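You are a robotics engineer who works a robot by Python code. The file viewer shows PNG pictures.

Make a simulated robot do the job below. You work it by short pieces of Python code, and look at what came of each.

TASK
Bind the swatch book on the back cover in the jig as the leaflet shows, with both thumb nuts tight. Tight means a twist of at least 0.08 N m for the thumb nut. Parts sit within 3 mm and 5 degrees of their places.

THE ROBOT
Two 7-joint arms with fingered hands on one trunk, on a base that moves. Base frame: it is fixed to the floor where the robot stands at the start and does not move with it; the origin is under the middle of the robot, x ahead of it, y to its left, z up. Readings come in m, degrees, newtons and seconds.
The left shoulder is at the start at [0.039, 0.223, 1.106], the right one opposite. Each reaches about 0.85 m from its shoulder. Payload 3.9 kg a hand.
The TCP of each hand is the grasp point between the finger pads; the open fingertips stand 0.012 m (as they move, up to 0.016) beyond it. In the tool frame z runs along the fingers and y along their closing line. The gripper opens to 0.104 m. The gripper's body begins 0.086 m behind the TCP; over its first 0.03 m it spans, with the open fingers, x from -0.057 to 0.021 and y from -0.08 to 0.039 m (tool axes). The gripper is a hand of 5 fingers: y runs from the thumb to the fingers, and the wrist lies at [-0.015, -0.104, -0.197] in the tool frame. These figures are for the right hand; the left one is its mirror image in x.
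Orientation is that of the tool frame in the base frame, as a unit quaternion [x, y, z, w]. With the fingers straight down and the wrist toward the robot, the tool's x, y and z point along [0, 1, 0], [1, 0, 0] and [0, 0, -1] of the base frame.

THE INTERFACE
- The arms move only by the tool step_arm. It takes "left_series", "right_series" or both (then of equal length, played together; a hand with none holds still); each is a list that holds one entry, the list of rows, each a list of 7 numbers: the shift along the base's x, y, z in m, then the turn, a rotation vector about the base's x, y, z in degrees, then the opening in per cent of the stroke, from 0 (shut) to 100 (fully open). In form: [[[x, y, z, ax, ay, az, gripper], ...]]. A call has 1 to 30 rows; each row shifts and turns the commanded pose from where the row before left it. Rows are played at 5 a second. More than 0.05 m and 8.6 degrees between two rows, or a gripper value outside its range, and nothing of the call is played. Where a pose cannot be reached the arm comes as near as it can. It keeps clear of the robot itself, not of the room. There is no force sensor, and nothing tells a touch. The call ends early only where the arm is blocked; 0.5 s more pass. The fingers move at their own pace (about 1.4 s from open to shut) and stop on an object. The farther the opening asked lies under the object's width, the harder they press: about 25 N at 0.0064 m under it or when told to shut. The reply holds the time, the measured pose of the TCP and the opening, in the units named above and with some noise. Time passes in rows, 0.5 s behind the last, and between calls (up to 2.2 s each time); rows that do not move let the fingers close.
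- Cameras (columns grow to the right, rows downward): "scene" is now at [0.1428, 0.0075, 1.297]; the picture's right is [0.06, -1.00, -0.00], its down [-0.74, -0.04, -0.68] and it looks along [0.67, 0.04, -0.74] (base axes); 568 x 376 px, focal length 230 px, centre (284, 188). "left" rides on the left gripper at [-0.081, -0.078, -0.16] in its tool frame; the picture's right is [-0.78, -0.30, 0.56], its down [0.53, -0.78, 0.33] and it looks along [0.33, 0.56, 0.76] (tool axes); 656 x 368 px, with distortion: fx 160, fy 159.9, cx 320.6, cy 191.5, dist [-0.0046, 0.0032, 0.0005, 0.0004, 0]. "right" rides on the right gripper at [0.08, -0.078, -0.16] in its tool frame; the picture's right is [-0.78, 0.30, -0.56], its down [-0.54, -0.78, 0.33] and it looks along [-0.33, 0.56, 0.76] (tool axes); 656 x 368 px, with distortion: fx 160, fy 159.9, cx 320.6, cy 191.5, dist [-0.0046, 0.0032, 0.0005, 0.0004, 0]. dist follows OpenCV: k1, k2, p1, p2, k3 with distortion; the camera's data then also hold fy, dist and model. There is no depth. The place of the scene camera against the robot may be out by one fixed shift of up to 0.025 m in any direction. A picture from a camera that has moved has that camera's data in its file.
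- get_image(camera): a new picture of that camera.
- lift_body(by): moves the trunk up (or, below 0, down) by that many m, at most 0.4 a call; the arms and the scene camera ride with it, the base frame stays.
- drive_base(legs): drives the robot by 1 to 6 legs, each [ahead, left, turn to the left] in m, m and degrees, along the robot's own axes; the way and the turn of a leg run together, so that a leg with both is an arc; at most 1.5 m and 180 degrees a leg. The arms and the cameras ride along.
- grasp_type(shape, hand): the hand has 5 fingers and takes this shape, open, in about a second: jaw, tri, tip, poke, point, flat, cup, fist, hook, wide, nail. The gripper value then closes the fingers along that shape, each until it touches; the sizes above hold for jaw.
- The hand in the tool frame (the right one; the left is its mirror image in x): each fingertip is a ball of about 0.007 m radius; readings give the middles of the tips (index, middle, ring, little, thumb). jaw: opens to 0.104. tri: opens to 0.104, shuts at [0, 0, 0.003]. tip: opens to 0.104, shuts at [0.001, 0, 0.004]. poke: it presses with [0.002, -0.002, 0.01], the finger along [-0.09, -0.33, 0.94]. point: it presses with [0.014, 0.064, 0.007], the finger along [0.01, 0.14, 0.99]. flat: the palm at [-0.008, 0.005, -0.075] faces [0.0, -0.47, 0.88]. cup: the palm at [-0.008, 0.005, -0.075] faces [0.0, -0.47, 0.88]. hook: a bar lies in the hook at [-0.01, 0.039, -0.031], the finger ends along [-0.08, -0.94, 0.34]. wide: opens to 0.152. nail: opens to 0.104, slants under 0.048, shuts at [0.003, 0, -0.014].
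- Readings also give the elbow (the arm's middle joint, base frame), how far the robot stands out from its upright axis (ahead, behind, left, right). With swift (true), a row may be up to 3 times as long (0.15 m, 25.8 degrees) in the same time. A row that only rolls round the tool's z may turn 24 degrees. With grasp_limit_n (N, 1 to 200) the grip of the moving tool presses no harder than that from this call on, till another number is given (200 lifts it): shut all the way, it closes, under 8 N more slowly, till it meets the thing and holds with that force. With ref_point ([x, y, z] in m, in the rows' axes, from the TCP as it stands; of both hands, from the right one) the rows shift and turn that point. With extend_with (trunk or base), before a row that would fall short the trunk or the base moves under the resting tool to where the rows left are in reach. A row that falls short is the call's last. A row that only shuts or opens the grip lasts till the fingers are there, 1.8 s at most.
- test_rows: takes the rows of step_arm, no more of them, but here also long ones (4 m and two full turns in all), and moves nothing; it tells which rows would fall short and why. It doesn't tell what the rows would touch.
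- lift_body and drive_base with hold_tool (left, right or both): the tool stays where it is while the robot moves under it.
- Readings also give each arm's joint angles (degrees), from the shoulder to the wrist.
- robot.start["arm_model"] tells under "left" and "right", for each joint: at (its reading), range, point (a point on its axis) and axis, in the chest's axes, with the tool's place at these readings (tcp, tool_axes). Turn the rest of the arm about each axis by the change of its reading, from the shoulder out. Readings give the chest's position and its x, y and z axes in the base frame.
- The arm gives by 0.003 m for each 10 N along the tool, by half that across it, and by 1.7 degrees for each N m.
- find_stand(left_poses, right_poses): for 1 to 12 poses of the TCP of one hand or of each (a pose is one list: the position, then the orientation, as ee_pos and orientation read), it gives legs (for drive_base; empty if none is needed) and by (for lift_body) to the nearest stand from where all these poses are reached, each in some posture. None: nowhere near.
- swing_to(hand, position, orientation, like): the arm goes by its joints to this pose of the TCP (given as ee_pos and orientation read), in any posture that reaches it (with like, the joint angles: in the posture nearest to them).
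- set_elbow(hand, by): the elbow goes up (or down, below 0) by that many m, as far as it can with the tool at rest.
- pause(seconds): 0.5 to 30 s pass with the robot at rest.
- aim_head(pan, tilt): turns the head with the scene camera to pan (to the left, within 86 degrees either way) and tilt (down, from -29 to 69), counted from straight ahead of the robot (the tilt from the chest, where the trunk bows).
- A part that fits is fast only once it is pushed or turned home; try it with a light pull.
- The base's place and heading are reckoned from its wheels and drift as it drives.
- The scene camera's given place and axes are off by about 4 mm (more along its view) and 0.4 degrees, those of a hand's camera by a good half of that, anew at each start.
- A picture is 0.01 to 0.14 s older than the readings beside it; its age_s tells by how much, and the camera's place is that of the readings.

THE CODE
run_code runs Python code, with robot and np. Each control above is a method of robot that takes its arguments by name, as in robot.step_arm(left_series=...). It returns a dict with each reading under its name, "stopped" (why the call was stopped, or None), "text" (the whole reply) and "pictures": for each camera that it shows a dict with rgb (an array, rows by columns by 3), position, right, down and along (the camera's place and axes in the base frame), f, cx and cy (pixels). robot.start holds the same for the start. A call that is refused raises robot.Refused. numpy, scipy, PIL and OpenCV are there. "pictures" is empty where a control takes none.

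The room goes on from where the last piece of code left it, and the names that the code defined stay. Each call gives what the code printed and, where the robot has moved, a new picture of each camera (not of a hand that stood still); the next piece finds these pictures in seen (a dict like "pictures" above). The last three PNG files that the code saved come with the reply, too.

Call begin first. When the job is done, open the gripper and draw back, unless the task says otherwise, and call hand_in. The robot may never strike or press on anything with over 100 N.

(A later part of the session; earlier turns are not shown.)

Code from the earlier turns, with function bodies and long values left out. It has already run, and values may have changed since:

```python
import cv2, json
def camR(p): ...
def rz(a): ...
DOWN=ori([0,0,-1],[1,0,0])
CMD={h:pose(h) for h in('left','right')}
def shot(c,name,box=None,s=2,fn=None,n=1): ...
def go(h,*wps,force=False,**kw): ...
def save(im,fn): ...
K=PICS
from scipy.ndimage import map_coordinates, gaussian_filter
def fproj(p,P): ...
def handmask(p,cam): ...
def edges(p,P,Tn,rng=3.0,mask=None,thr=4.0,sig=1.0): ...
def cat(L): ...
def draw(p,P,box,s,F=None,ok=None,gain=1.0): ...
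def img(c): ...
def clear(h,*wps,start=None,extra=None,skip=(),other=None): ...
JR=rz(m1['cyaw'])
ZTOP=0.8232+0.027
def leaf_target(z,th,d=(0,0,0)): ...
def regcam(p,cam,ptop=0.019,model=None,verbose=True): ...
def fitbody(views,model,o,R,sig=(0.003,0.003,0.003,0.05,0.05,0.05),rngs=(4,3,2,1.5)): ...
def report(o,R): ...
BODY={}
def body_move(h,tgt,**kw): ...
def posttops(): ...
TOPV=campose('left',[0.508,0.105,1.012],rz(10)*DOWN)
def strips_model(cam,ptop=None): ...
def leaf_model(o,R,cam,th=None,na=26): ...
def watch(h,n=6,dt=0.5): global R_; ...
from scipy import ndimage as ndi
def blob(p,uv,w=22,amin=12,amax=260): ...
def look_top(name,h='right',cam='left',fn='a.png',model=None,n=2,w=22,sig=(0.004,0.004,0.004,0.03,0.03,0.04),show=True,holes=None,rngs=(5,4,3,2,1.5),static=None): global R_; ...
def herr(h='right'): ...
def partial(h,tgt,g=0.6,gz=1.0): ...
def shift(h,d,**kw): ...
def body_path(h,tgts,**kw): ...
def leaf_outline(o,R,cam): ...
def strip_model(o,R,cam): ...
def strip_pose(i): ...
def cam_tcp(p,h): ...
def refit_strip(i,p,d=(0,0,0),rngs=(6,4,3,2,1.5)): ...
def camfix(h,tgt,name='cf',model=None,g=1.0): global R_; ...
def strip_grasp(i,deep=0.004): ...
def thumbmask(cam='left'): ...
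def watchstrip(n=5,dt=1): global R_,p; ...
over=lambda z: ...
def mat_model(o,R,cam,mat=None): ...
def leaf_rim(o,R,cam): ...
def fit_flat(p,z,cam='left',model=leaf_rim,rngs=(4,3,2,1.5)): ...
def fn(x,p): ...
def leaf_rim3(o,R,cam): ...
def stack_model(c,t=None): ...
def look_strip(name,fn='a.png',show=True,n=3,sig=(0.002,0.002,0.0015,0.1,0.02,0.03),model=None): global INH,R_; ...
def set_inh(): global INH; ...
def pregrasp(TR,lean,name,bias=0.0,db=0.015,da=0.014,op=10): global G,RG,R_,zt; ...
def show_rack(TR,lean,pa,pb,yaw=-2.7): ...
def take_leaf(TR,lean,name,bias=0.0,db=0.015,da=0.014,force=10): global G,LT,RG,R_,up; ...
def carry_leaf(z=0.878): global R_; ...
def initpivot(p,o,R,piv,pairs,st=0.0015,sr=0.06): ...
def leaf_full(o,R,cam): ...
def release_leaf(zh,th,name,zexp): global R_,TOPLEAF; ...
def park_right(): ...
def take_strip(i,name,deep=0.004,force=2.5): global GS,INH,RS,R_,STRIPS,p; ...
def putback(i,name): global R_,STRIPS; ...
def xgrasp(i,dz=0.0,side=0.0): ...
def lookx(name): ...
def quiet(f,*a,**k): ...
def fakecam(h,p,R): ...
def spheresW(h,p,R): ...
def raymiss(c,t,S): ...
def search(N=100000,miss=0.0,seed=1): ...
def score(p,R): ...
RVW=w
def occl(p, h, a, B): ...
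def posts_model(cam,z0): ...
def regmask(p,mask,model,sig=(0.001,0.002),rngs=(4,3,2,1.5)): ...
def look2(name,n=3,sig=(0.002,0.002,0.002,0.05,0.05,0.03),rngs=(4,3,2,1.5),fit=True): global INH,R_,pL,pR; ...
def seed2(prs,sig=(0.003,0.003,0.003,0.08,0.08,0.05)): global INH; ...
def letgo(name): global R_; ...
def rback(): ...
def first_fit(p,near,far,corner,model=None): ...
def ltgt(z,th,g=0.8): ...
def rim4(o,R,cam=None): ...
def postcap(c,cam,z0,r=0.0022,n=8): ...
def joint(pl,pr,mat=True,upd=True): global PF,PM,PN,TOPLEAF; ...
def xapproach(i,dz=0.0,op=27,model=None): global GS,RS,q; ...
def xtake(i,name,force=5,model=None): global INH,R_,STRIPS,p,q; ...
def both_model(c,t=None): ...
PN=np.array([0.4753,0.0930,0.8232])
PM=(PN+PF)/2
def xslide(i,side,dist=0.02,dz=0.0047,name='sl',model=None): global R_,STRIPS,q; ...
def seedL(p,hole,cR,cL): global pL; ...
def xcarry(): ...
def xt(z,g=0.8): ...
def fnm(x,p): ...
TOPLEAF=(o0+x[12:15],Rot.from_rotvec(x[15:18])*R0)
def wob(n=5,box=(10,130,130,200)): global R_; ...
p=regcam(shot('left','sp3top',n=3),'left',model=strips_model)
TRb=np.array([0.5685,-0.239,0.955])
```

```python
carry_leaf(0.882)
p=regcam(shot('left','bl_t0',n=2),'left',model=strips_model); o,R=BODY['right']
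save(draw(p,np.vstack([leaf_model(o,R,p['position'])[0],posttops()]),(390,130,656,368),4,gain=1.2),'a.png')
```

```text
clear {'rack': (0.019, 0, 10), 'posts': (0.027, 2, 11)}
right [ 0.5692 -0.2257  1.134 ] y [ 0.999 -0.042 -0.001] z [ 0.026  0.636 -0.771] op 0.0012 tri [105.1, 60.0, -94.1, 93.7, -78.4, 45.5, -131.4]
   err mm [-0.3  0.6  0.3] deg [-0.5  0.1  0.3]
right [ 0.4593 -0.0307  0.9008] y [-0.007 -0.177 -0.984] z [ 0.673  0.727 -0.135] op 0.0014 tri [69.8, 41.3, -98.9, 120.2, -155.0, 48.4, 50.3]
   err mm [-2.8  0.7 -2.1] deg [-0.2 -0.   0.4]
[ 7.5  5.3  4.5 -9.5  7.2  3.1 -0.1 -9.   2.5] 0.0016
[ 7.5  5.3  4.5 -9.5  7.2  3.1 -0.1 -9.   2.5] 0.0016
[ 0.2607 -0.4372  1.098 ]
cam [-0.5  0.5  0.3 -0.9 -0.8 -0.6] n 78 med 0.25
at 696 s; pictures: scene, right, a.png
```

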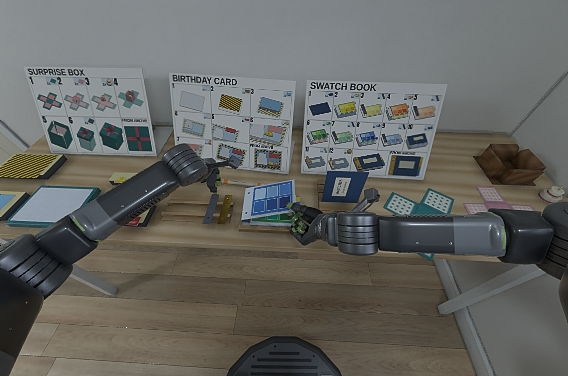

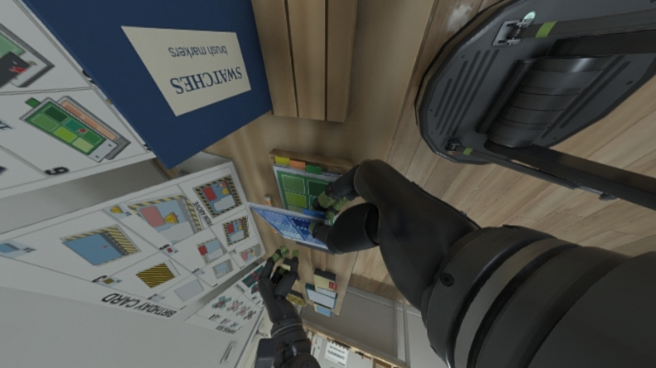

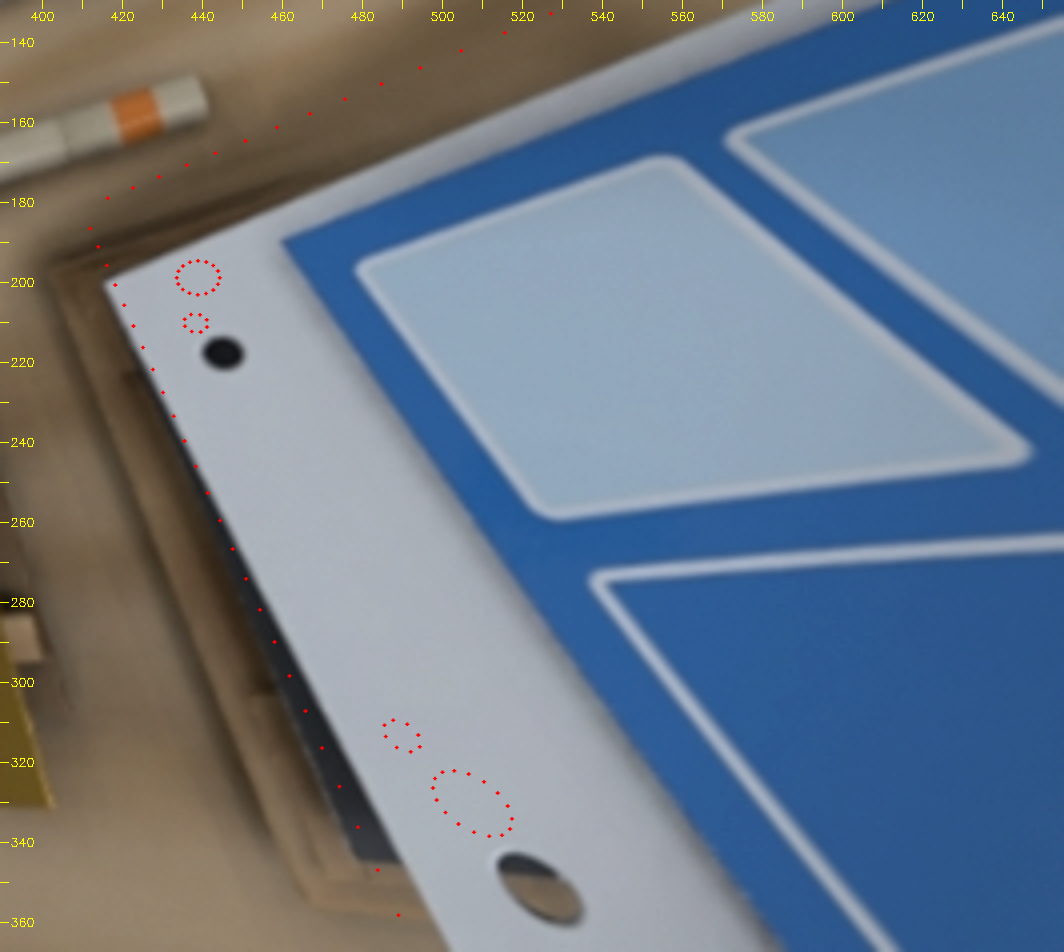

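```python
first_fit(p,(524.4,351.6),(445.2,217.6),(415.3,200.5))
body_path('right',[leaf_target(ZTOP+0.013,13)],step=0.004,ang=1.5); p=look_top('bl_t1')
body_path('right',[ltgt(ZTOP+0.008,13)],step=0.002,ang=1); p=look_top('bl_t2',w=12)
```

```text
pivot [ 0.2 -0.1 -0.8 -0.1  0.4  0.1] [-4.3  2.6  3.1]
body n 77 med 0.08 sd mm [0.14 0.04 0.16] deg [0.34 0.62 0.09]
near hole - post xy mm [-10.98  -2.86] z above top 20.71
far hole - post xy mm [-10.88   1.03] z above top 20.36
rel flat rotvec [-13.97  -0.11   3.23]
right [ 0.4631 -0.0272  0.8922] y [-0.013 -0.162 -0.987] z [ 0.711  0.692 -0.123] op 0.002 tri [67.7, 39.5, -98.7, 119.0, -159.3, 50.5, 55.0]
   err mm [-3.   1.5 -0.9] deg [-0.3  0.2  0.6]
cam [-0.5  0.5  0.3 -0.8 -0.8 -0.6] n 79 med 0.24
init res [-0.  0. -0. -0.]
body n 81 med 0.06 sd mm [0.14 0.04 0.24] deg [0.33 0.65 0.09]
near hole - post xy mm [ 0.37 -0.06] z above top 12.46
far hole - post xy mm [ 0.39 -0.1 ] z above top 12.47
rel flat rotvec [-13.41  -0.01   0.01]
right [ 0.4647 -0.0276  0.8877] y [-0.014 -0.153 -0.988] z [ 0.715  0.689 -0.117] op 0.002 tri [66.8, 39.6, -98.6, 118.4, -160.2, 49.6, 55.2]
   err mm [-1.1  1.1 -0.3] deg [-0.1  0.2  0.2]
cam [-0.5  0.3  0.1 -0.8 -0.8 -0.2] n 80 med 0.23
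init res [-0. -0.  0.  0.]
body n 83 med 0.06 sd mm [0.11 0.04 0.18] deg [0.33 0.47 0.08]
near hole - post xy mm [ 0.12 -0.27] z above top 7.92
far hole - post xy mm [ 0.14 -0.28] z above top 8.77
rel flat rotvec [-13.33  -0.69  -0.05]
at 699 s; pictures: scene, right, a.png
```

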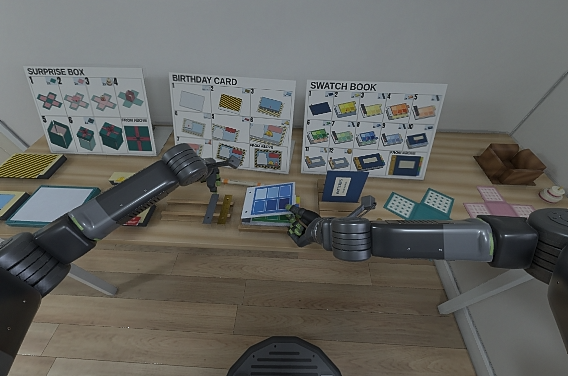

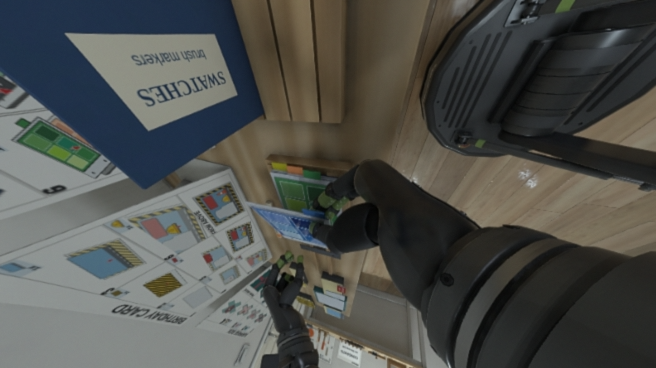

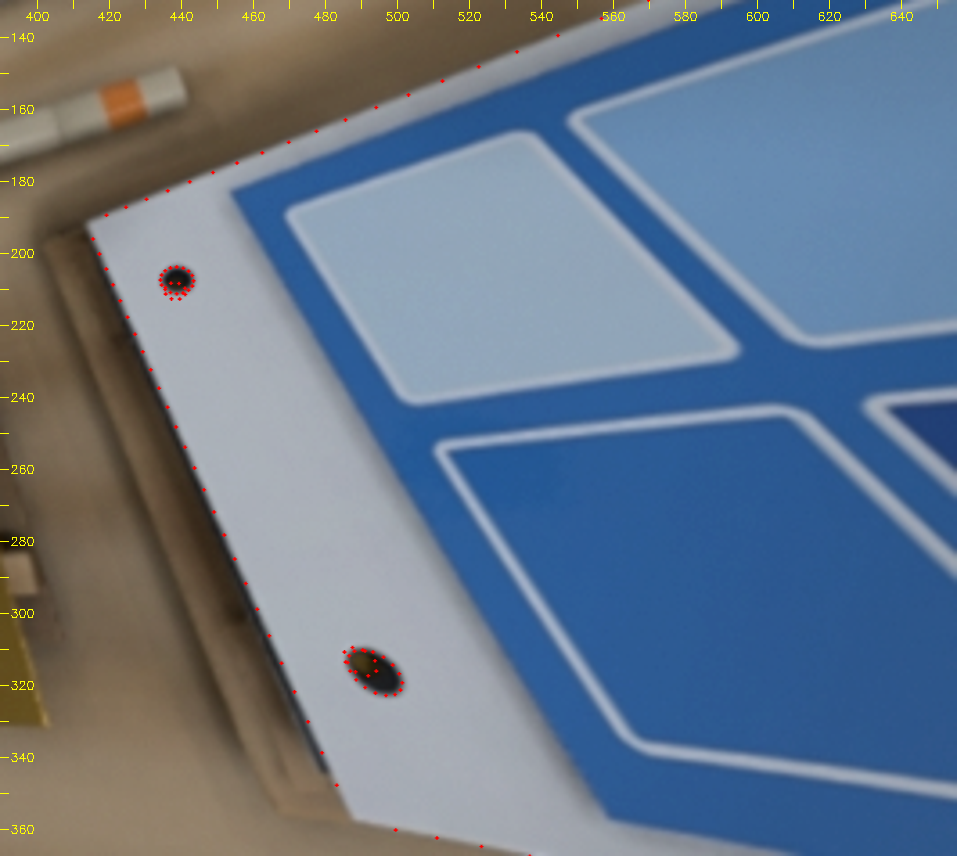

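```python
body_path('right',[ltgt(ZTOP+0.0045,13.3)],step=0.002,ang=1); p=look_top('bl_t3',w=12,fn='b.png')
if herr()<0.00065:
    o,R=BODY['right']; d=leaf_target(0,0)[0]+[0,0.0002,0]-o; d[2]=0
    shift('right',d*0.6+[0,0,-0.0065],step=0.0012); p=look_top('bl_t4',w=12)
```

```text
right [ 0.4628 -0.0271  0.8827] y [-0.024 -0.155 -0.988] z [ 0.711  0.691 -0.125] op 0.002 tri [66.7, 39.4, -98.6, 118.0, -159.6, 49.4, 55.1]
   err mm [-3.1  1.2 -1.7] deg [-0.3  0.2  0.5]
cam [-0.5  0.4  0.2 -0.8 -0.9 -0.5] n 79 med 0.25
init res [ 0.  0. -0. -0.]
body n 85 med 0.07 sd mm [0.11 0.04 0.18] deg [0.33 0.47 0.08]
near hole - post xy mm [-0.38  0.25] z above top 4.2
far hole - post xy mm [-0.35  0.24] z above top 4.24
rel flat rotvec [-13.34  -0.03   0.03]
right [ 0.4636 -0.0277  0.8766] y [-0.024 -0.158 -0.987] z [ 0.71   0.692 -0.128] op 0.002 tri [65.8, 39.3, -98.7, 117.3, -160.5, 48.9, 55.1]
   err mm [-2.4  0.6 -1.3] deg [-0.4  0.2  0.6]
cam [-0.4  0.4  0.3 -0.9 -1.  -0.5] n 78 med 0.24
init res [-0. -0.  0.  0.]
body n 88 med 0.1 sd mm [0.13 0.05 0.19] deg [0.38 0.53 0.08]
near hole - post xy mm [-0.76  0.11] z above top -2.24
far hole - post xy mm [-0.73  0.14] z above top -1.93
rel flat rotvec [-13.23  -0.26   0.03]
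at 702 s; pictures: scene, right, b.png, a.png
```

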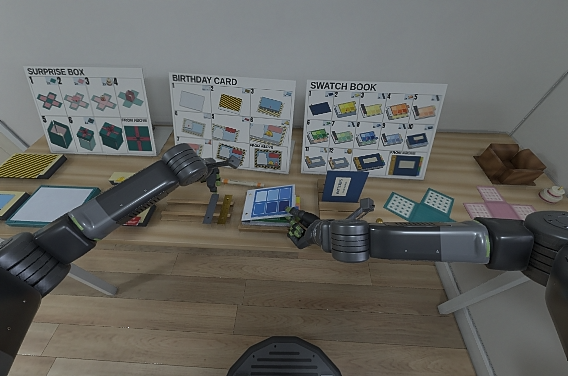

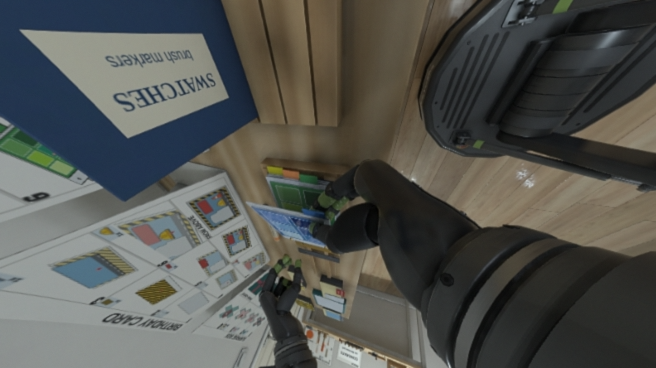

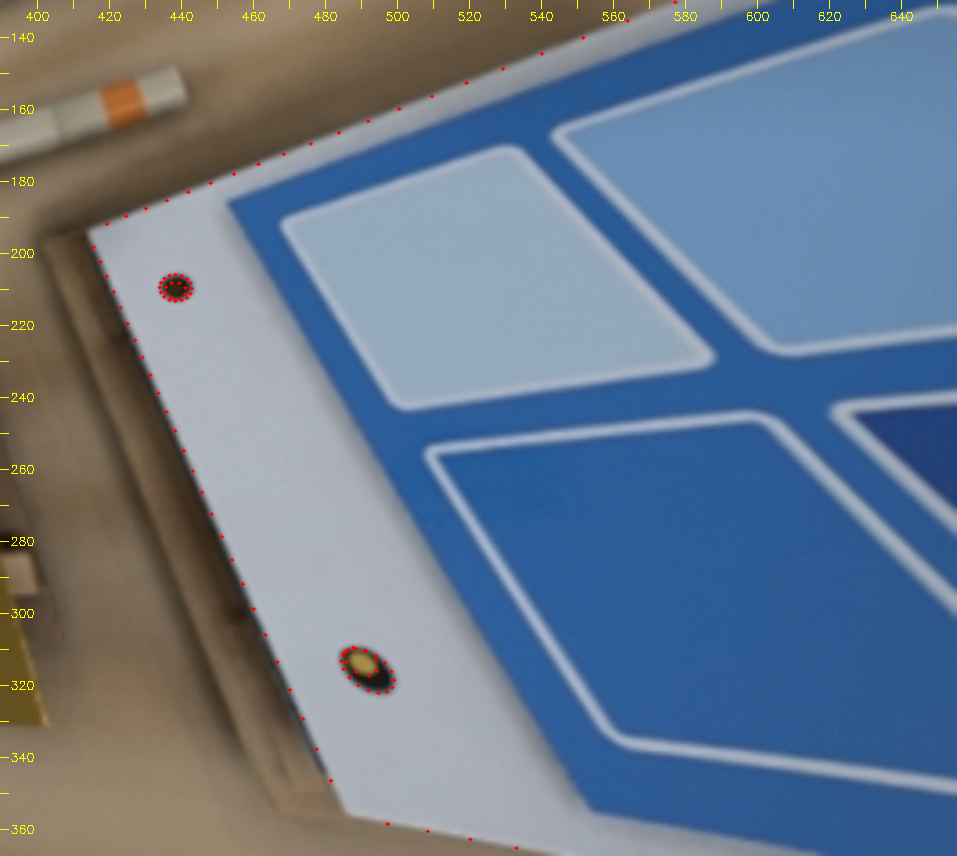

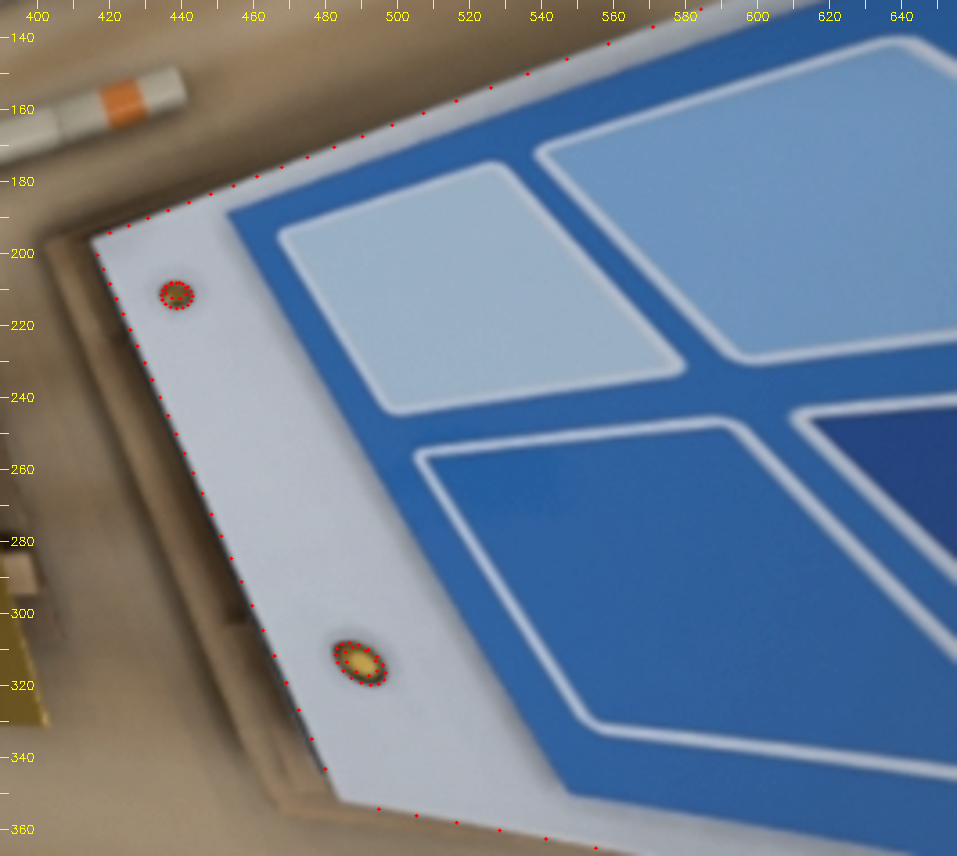

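```python
body_path('right',[leaf_target(0.843,15.3,np.array([0,0.0001,0]))],step=0.0012,ang=0.5); p=look_top('bl_t5',w=12,holes=[None,None])
```

```text
right [ 0.4643 -0.026   0.8766] y [-0.03  -0.185 -0.982] z [ 0.712  0.686 -0.15 ] op 0.002 tri [66.8, 38.3, -99.1, 117.1, -158.8, 50.7, 54.1]
   err mm [-2.6  1.2 -0.8] deg [0.  0.2 0.4]
cam [-0.4  0.3  0.1 -0.9 -0.9 -0.5] n 78 med 0.25
no blob -1
no blob 1
body n 88 med 0.07 sd mm [0.13 0.05 0.2 ] deg [0.4  0.54 0.08]
near hole - post xy mm [0.33 0.55] z above top -6.65
far hole - post xy mm [0.36 0.61] z above top -6.36
rel flat rotvec [-15.5   -0.25   0.05]
at 704 s; pictures: scene, a.png
```

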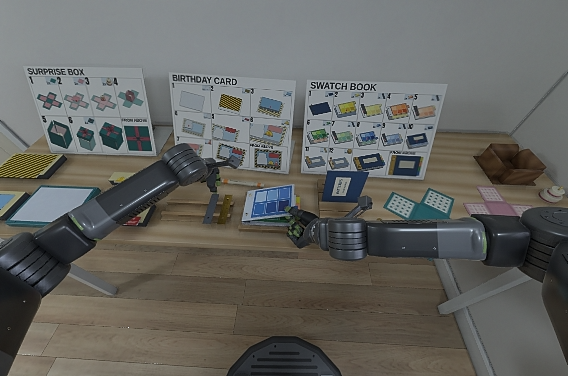

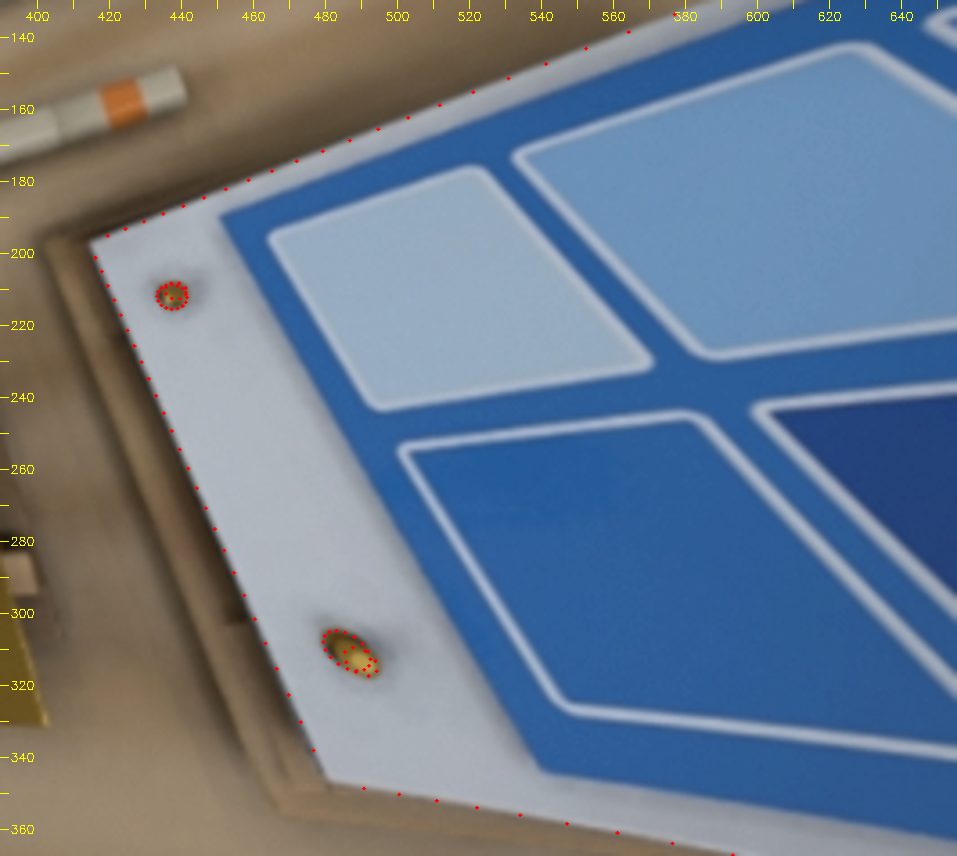

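```python
release_leaf(0.843,15.6,'bl_r',0.8375)
p=regcam(K['bl_ry'],'left',model=strips_model)
o,R=fitbody([(p,'left')],leaf_rim,*TOPLEAF,sig=(0.001,0.001,0.004,0.06,0.06,0.02),rngs=(6,4,3,2,1.5)); report(o,R); print(o,o+R.apply([0.138,0,0]))
```

```text
right [ 0.4644 -0.0265  0.8766] y [-0.031 -0.187 -0.982] z [ 0.71   0.687 -0.153] op 0.002 tri [66.8, 38.4, -99.1, 117.1, -158.8, 50.6, 54.0]
   err mm [-2.1  1.1 -0.4] deg [-0.   0.   0.7]
right [ 0.4361 -0.0543  0.8714] y [-0.029 -0.185 -0.982] z [ 0.71   0.688 -0.151] op 0.0073 tri [65.0, 44.4, -100.8, 123.4, -163.5, 50.7, 55.9]
   err mm [-1.3  0.9 -1.6] deg [ 0.1 -0.1  0.7]
cam [-0.5  0.4  0.3 -0.9 -0.8 -0.3] n 80 med 0.23
body n 51 med 0.04 sd mm [0.08 0.07 0.18] deg [0.11 0.11 0.08]
near hole - post xy mm [-0.15  0.31] z above top -12.63
far hole - post xy mm [-0.13  0.27] z above top -12.63
rel flat rotvec [0.01 0.   0.01]
z 0.8375677704433612
cam [-0.5  0.4  0.3 -0.9 -0.8 -0.3] n 80 med 0.23
body n 51 med 0.05 sd mm [0.69 0.07 0.31] deg [0.35 2.24 0.09]
near hole - post xy mm [-0.01  0.3 ] z above top -12.24
far hole - post xy mm [0.01 0.28] z above top -12.79
rel flat rotvec [0.18 0.45 0.03]
[0.5103 0.0916 0.8377] [ 0.5037 -0.0462  0.8373]
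at 710 s; pictures: scene, right, a.png
```

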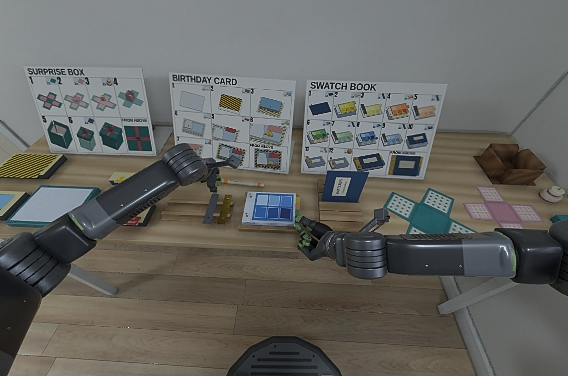

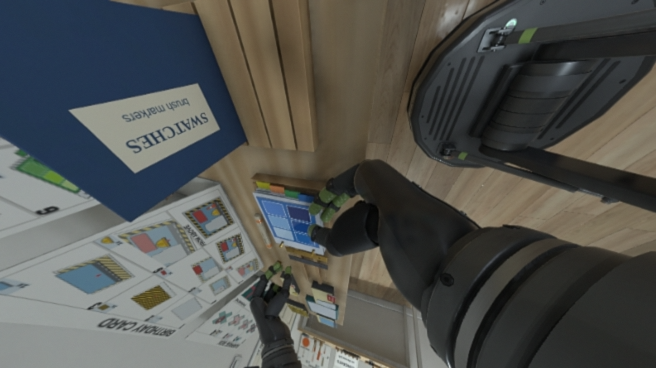

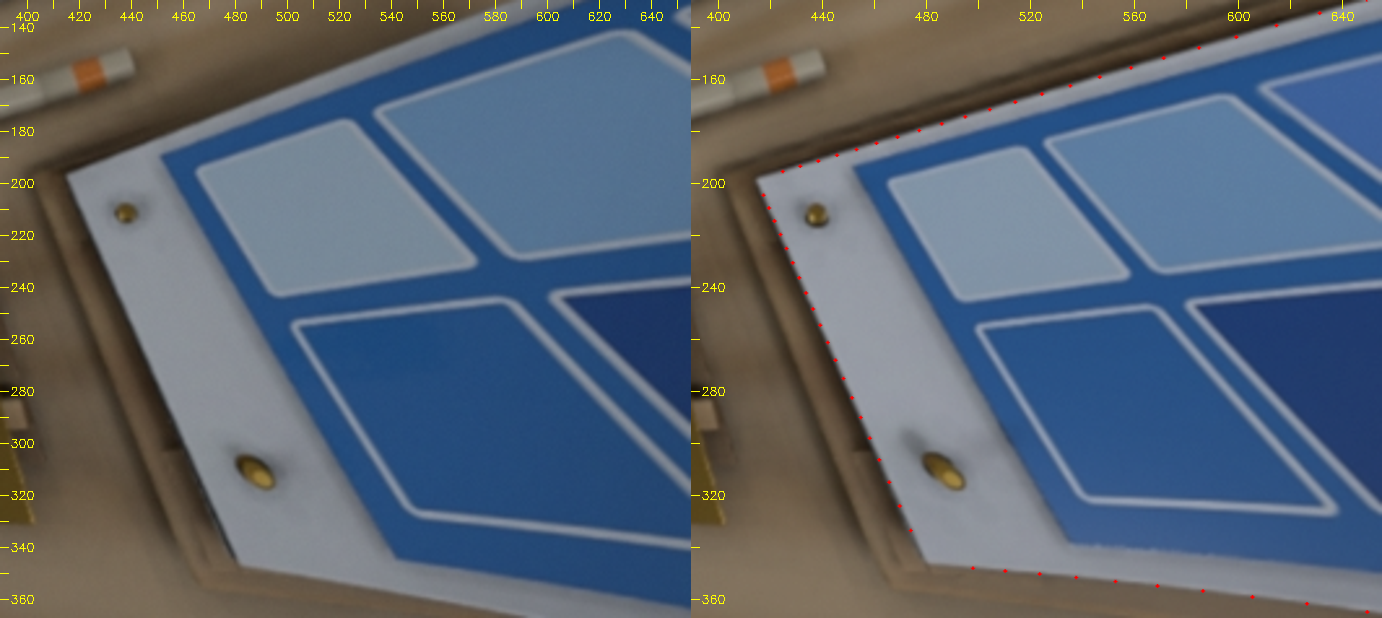

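```python
from matplotlib.path import Path as MP
```

```text
Traceback (most recent call last):
  File "code167", line 2, in <module>
    from matplotlib.path import Path as MP
ModuleNotFoundError: No module named 'matplotlib'
at 710 s; pictures: none, as the robot has not moved
```

```python
def backp(p,U,z):
    U=np.asarray(U,float); x=(U[:,0]-p['cx'])/p['f']; y=(U[:,1]-p['cy'])/p.get('fy',p['f']); C=camR(p)
    x0,y0=x.copy(),y.copy()
    for _ in range(5):
        d=np.stack([x,y,np.ones_like(x)],1)@C.T; P=p['position']+d*((z-p['position'][2])/d[:,2])[:,None]
        Uu=fproj(p,p['position']+d); x-= (Uu[:,0]-U[:,0])/p['f']; y-=(Uu[:,1]-U[:,1])/p['f']
    return P
def edge_map(p,regions,mask,thr=9,stride=3):
    im=p['rgb'].astype(np.float32); g=gaussian_filter(im,(1,1,0)); gx=np.gradient(g,axis=1); gy=np.gradient(g,axis=0)
    Jxx=gaussian_filter((gx*gx).sum(2),1.5);Jyy=gaussian_filter((gy*gy).sum(2),1.5);Jxy=gaussian_filter((gx*gy).sum(2),1.5)
    coh=np.hypot(Jxx-Jyy,2*Jxy)/(Jxx+Jyy+1e-6); th=0.5*np.arctan2(2*Jxy,Jxx-Jyy); mag=np.sqrt((gx*gx+gy*gy).sum(2))
    vv,uu=np.nonzero((mag>thr)&(coh>0.85)&(mask==0)); n=np.stack([np.cos(th[vv,uu]),np.sin(th[vv,uu])],1)
    smp=lambda X:ndi.map_coordinates(mag,[X[:,1],X[:,0]],order=1,mode='nearest'); X=np.stack([uu,vv],1).astype(float)
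    k=(smp(X)>=smp(X+n))&(smp(X)>=smp(X-n)); X,n=X[k],n[k]
    _,idx=np.unique((X//stride).astype(int),axis=0,return_index=True); X,n=X[idx],n[idx]; out=[]
    for (x0,x1,y0,y1,z) in regions:
        P=backp(p,X,z); Q=(P-np.r_[PM[:2],0])@JR.as_matrix()
        k=(Q[:,0]>x0)&(Q[:,0]<x1)&(Q[:,1]>y0)&(Q[:,1]<y1)&(((P-p['position'])@p['along'])>0)
        T=backp(p,X[k]+0.3*np.stack([-n[k,1],n[k,0]],1),z)-P[k]; T/=np.linalg.norm(T,axis=1,keepdims=True)
        F,N,ok,b=edges(p,P[k],T,1.5); out.append((backp(p,F[ok],z),T[ok]))
    return cat(out)
shot('left','ref_top',n=4); pl=K['ref_top']
pT=regmask(pl,handmask(pl,'left'),lambda c:cat([strips_model(c),rim4(*TOPLEAF)]+postcap(PN,c,0.84)))
hm=cv2.dilate(handmask(pl,'left').astype(np.uint8),np.ones((5,5),np.uint8)); hm[165:270,270:345]=1
REG=[(-0.04,0.04,0.14,0.28,0.8164),(-0.04,0.04,0.05,0.061,0.8164),(-0.08,0.08,0.018,0.04,0.819),(0.062,0.08,-0.12,0.018,0.819),(-0.08,-0.064,-0.03,0.018,0.819),(0.09,0.135,-0.08,0.13,0.807)]
EM_TOP=edge_map(pT,REG,hm,thr=5); print(len(EM_TOP[0]))
save(draw(pT,EM_TOP[0],(240,100,656,368),3.4,gain=1.3),'a.png')
```

```text
cam [-0.4  0.5  0.3 -0.4 -1.2 -0.4] n 134 med 0.14
Traceback (most recent call last):
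  File "code168", line 27, in <module>
    EM_TOP=edge_map(pT,REG,hm,thr=5); print(len(EM_TOP[0]))
  File "code168", line 21, in edge_map
    F,N,ok,b=edges(p,P[k],T,1.5); out.append((backp(p,F[ok],z),T[ok]))
             ~~~~~^^^^^^^^^^^^^^
  File "code56", line 24, in edges
    prof=prof+cv2.remap(im,X[...,0].astype(np.float32),X[...,1].astype(np.float32),cv2.INTER_CUBIC,borderMode=cv2.BORDER_REPLICATE)/3
              ~~~~~~~~~^^^^^^^^^^^^^^^^^^^^^^^^^^^^^^^^^^^^^^^^^^^^^^^^^^^^^^^^^^^^^^^^^^^^^^^^^^^^^^^^^^^^^^^^^^^^^^^^^^^^^^^^^^^^
cv2.error: OpenCV(4.12.0) /io/opencv/modules/imgproc/src/imgwarp.cpp:1703: error: (-215:Assertion failed) !_map1.empty() in function 'remap'
at 710 s; pictures: none, as the robot has not moved
```

```python
_edge_map=edge_map
def edge_map(p,regions,mask,thr=5,stride=3):
    out=[]
    for r in regions:
        try: out.append(_edge_map(p,[r],mask,thr,stride))
        except cv2.error: print('empty',r)
    return cat(out)
EM_TOP=edge_map(pT,REG,hm,thr=4); print(len(EM_TOP[0]))
save(draw(pT,EM_TOP[0],(240,100,656,368),3.4,gain=1.3),'a.png')
```

```text
678
at 710 s; pictures: a.png
```

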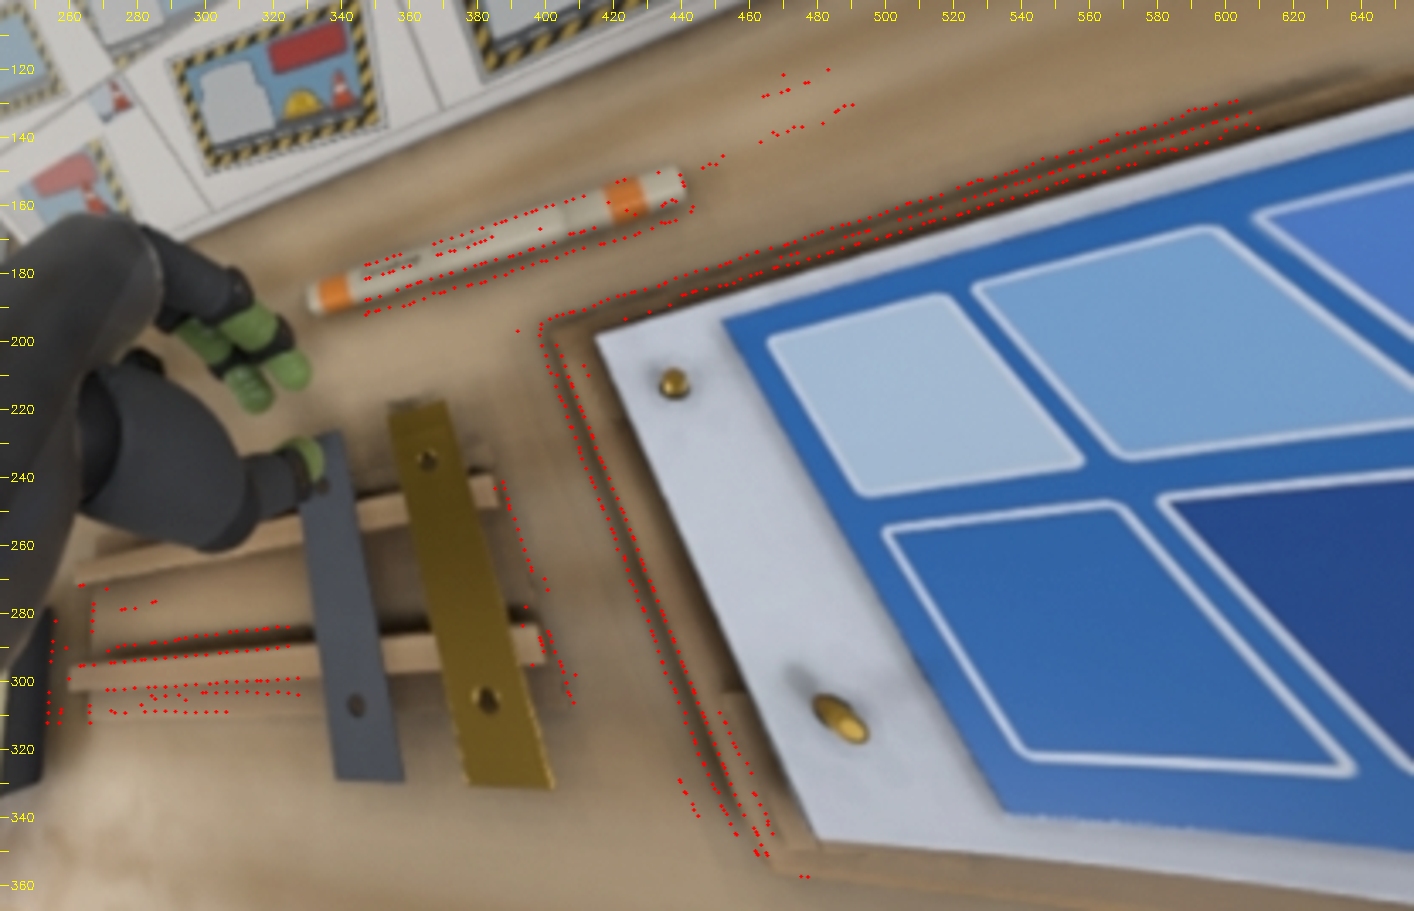

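```python
park_right()
b=clear('right',*RVW,other=CMD['left']); assert min(v[0] for v in b.values())>0.015
go('right',*RVW,step=0.03,ang=7,quiet=True); R_=robot.pause(seconds=0.5)
shot('left','bl_top',n=3); shot('right','bl_topR',n=3)
x,u=joint(K['bl_top'],K['bl_topR']); TOPLEAF=(u[2],u[3])
xapproach(1,0.005,model=both_model)
```

```text
right [ 0.4984 -0.2198  1.0684] y [1.    0.002 0.006] z [ 0.003  0.634 -0.773] op 0.0094 tri [110.9, 69.6, -110.0, 111.0, -84.5, 33.8, -126.6]
   err mm [-1.6  0.2 -1.6] deg [-0.6 -0.4  0.1]
clear {'rack': (0.036, 2, 6), 'table': (0.03, 2, 1), 'jig': (0.035, 2, 1)}
x [ 0.47 -0.39  0.1  -1.56 -2.29 -0.79  0.58 -0.29  1.44  0.79  0.79  0.73  0.18 -0.59 -0.23  1.03 -0.11 -0.06 -0.24  0.83  0.14  0.66] 
sd [0.28 0.36 0.31 1.64 1.48 1.31 0.28 0.34 0.31 1.36 1.55 1.36 0.17 0.17 0.15 0.18 0.14 0.14 0.22 1.86 1.97 1.43] med 0.18
[0.4755 0.0924 0.8232] [0.545  0.0907 0.8232] 0.0695079021194999 [0.51   0.0916 0.8373]
[0.5153 0.2096 0.8261]
cam [-0.9 -1.1  0.4 -4.   1.   0.7] n 129 med 0.27
cam tcp err [-0.7  0.7 -0.5] [ 0.4 -0.2  0.1]
cam [-1.3 -0.3  1.1 -4.8  0.5  1.3] n 127 med 0.29
cam tcp err [-0.8  0.3 -0. ] [-0.2 -0.2  0.1]
tips in strip frame [[ 20.6 -10.7  17.7]
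 [ 20.4   7.4  18.3]
 [-21.4  -1.3  18.8]]
at 727 s; pictures: scene, right, left, b.png, a.png
```

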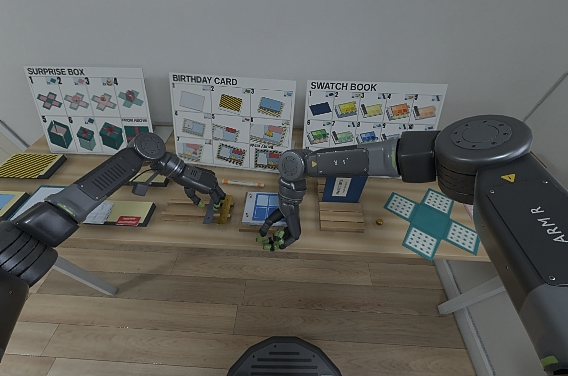

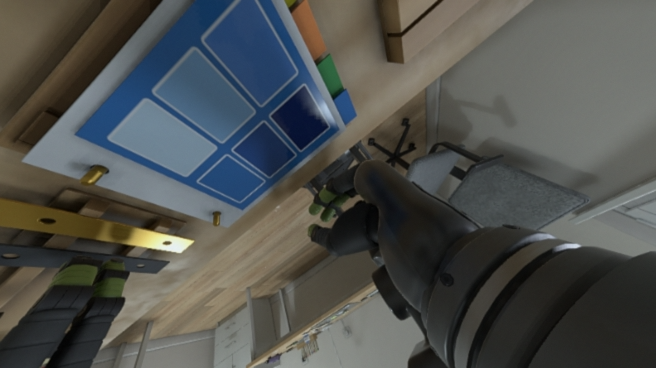

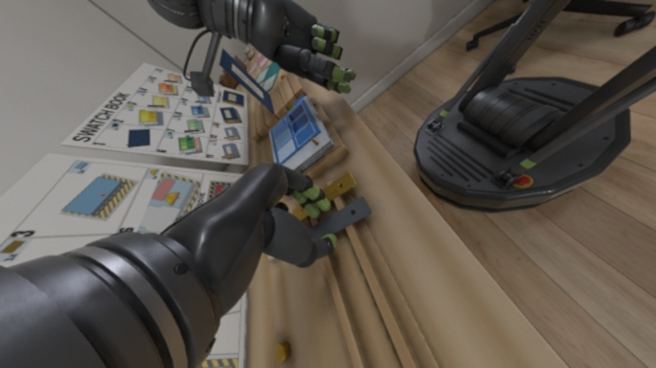

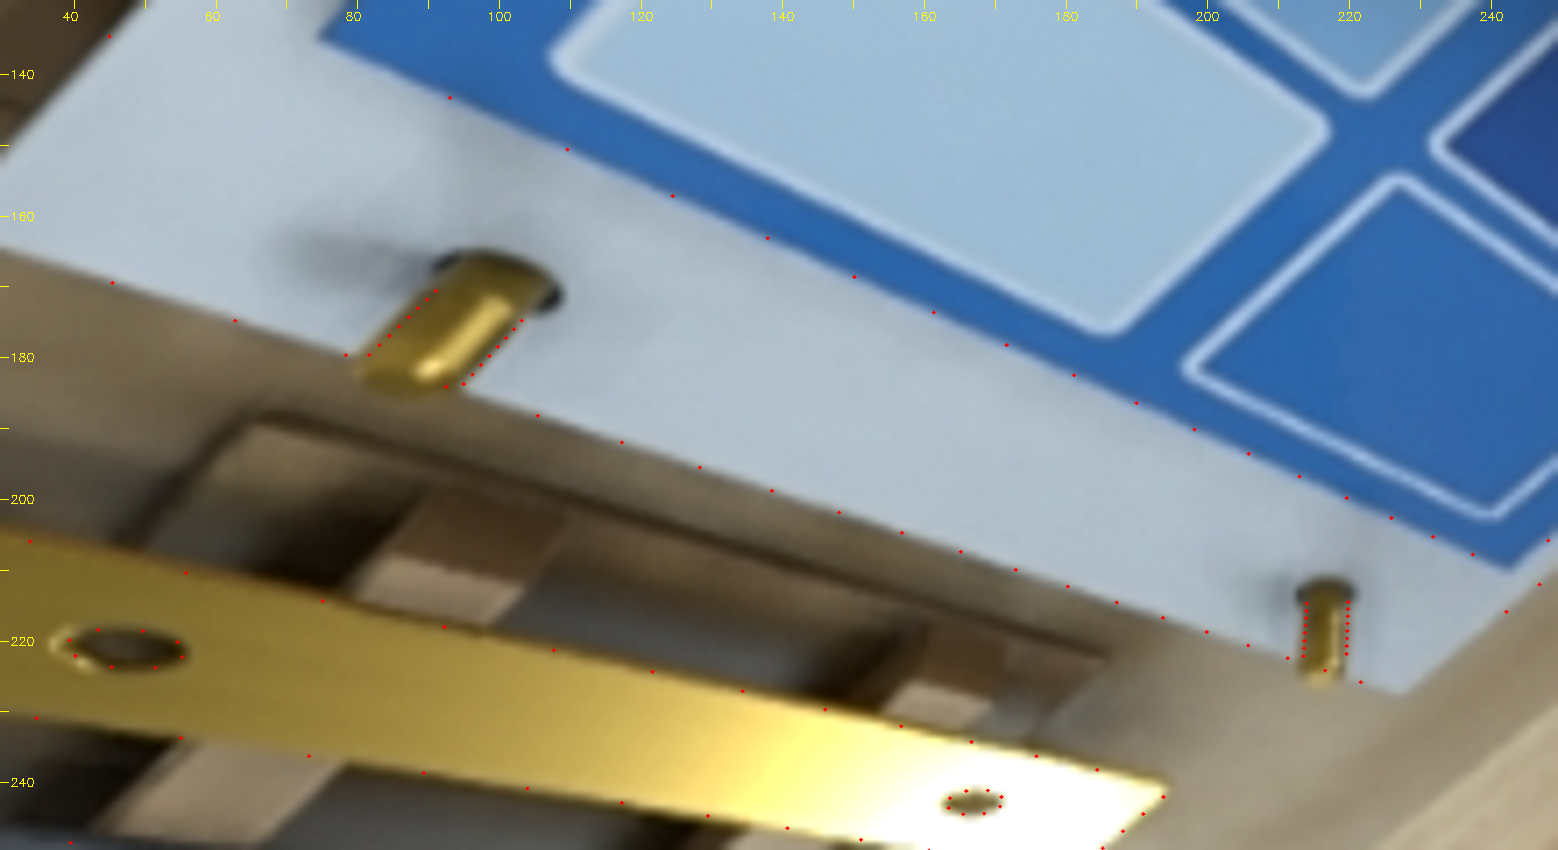

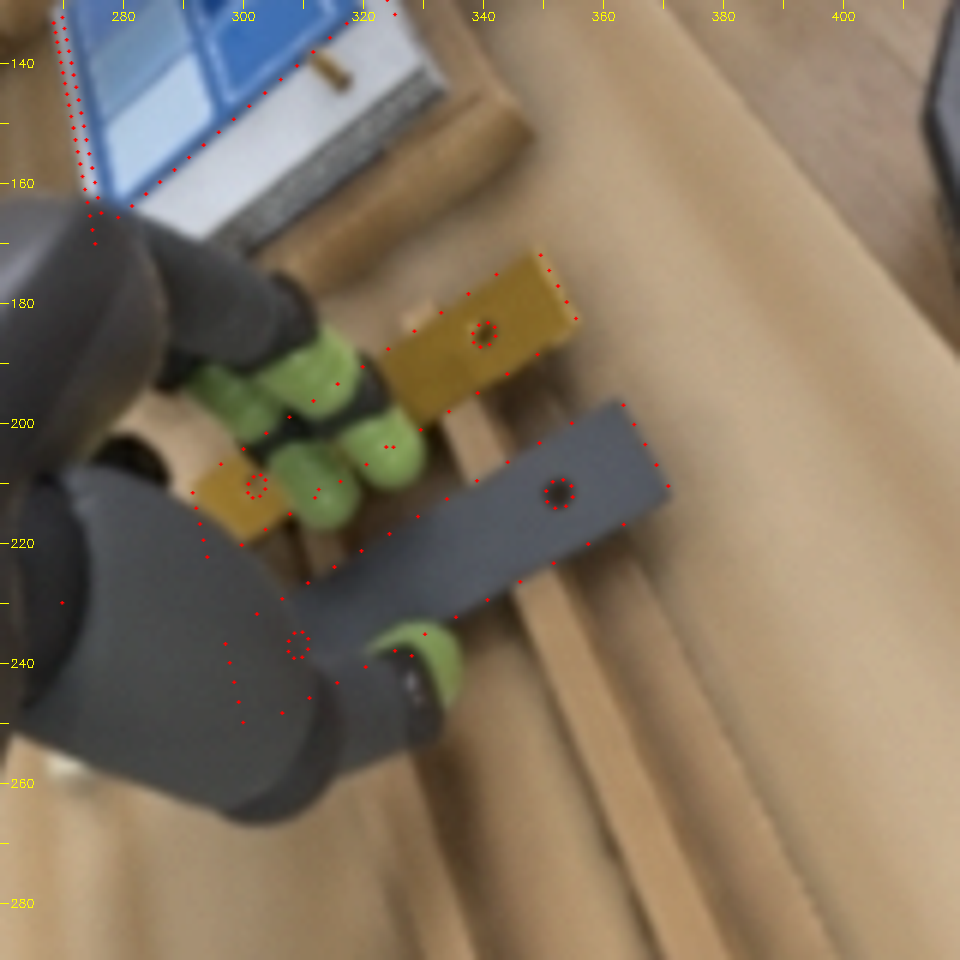

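```python
xslide(1,-0.001,name='sl1',model=both_model)
```

```text
cam [-1.9  0.5  0.2 -4.3  0.7  1.8] n 125 med 0.29
cam tcp err [-0.3 -0.1  0.4] [ 0.2 -0.1 -0.2]
cam [-1.2 -0.   0.6 -5.2  1.4  2.3] n 129 med 0.25
cam tcp err [-0.6 -0.3  1. ] [ 0.3 -0.2 -0.1]
cam [-0.4 -1.3  1.6 -5.2  2.6  1.2] n 106 med 0.35
body n 45 med 0.16 sd mm [0.15 0.16 0.1 ] deg [0.06 0.06 0.3 ]
[0.516  0.2303 0.8184] -2.297633452443965
at 734 s; pictures: scene, left, a.png
```

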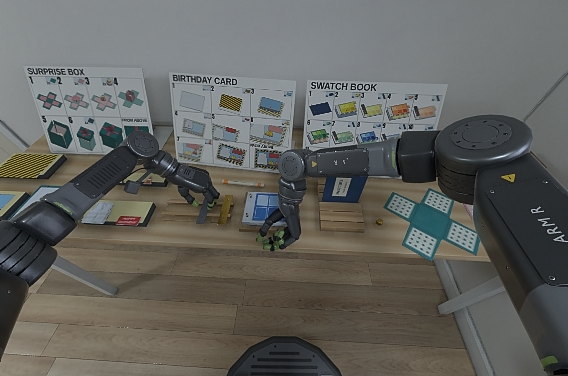

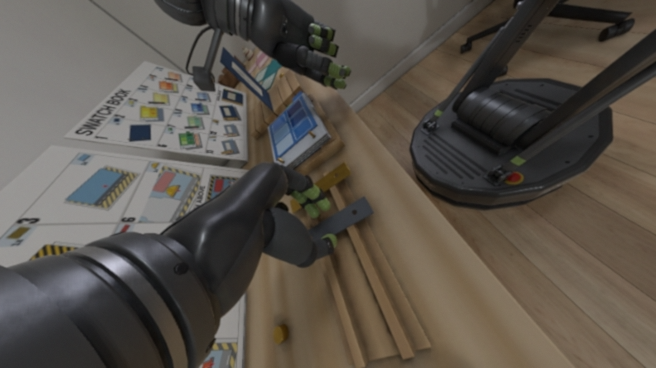

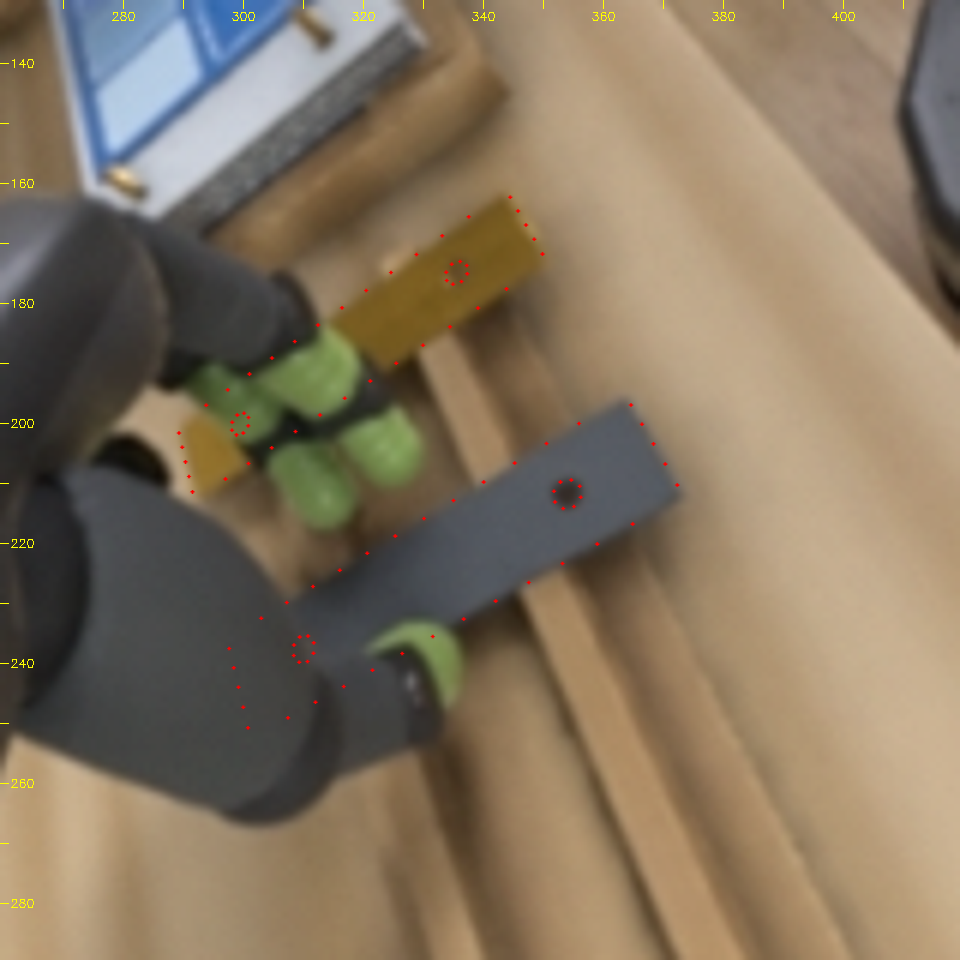

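```python
GS,RS=xgrasp(1,0.001)
go('left',(GS+[0,0,0.012],RS,28),step=0.004,quiet=True); q=camfix('left',(GS+[0,0,0.012],RS),g=0.7,model=both_model)
xtake(1,'x1',force=4,model=both_model)
```

```text
cam [-2.3 -0.8 -0.2 -3.6  1.   2.4] n 135 med 0.33
cam tcp err [0.2 0.2 0.4] [-0.5  0.5  0.1]
cam [-1.3 -0.6 -0.5 -2.3  1.1  2. ] n 133 med 0.2
cam tcp err [0.1 0.8 0. ] [-0.1  0.1  0.3]
[ -9.1  16.2   3.3   9.5  16.8   4.3  -0.1 -18.9   2.5] 0.0211
[ -8.3  15.3   4.5   9.5  16.8   4.3  -0.1 -18.9   2.5] 0.0211
cam [-0.7 -0.7 -0.  -3.3  1.4  0.2] n 115 med 0.27
[-0.0002 -0.0007 -0.0002]
[ -8.3  15.3   4.5   9.5  16.8   4.3  -0.1 -18.9   2.5] 0.021
[ -8.3  15.3   4.5   9.5  16.8   4.3  -0.1 -18.9   2.5] 0.021
[ -8.3  15.3   4.5   9.5  16.8   4.3  -0.1 -18.9   2.5] 0.021
cam [-1.6 -0.   0.2 -5.   0.5  1.2] n 116 med 0.31
[-0.     -0.0007  0.0035]
at 742 s; pictures: scene, left, a.png
```

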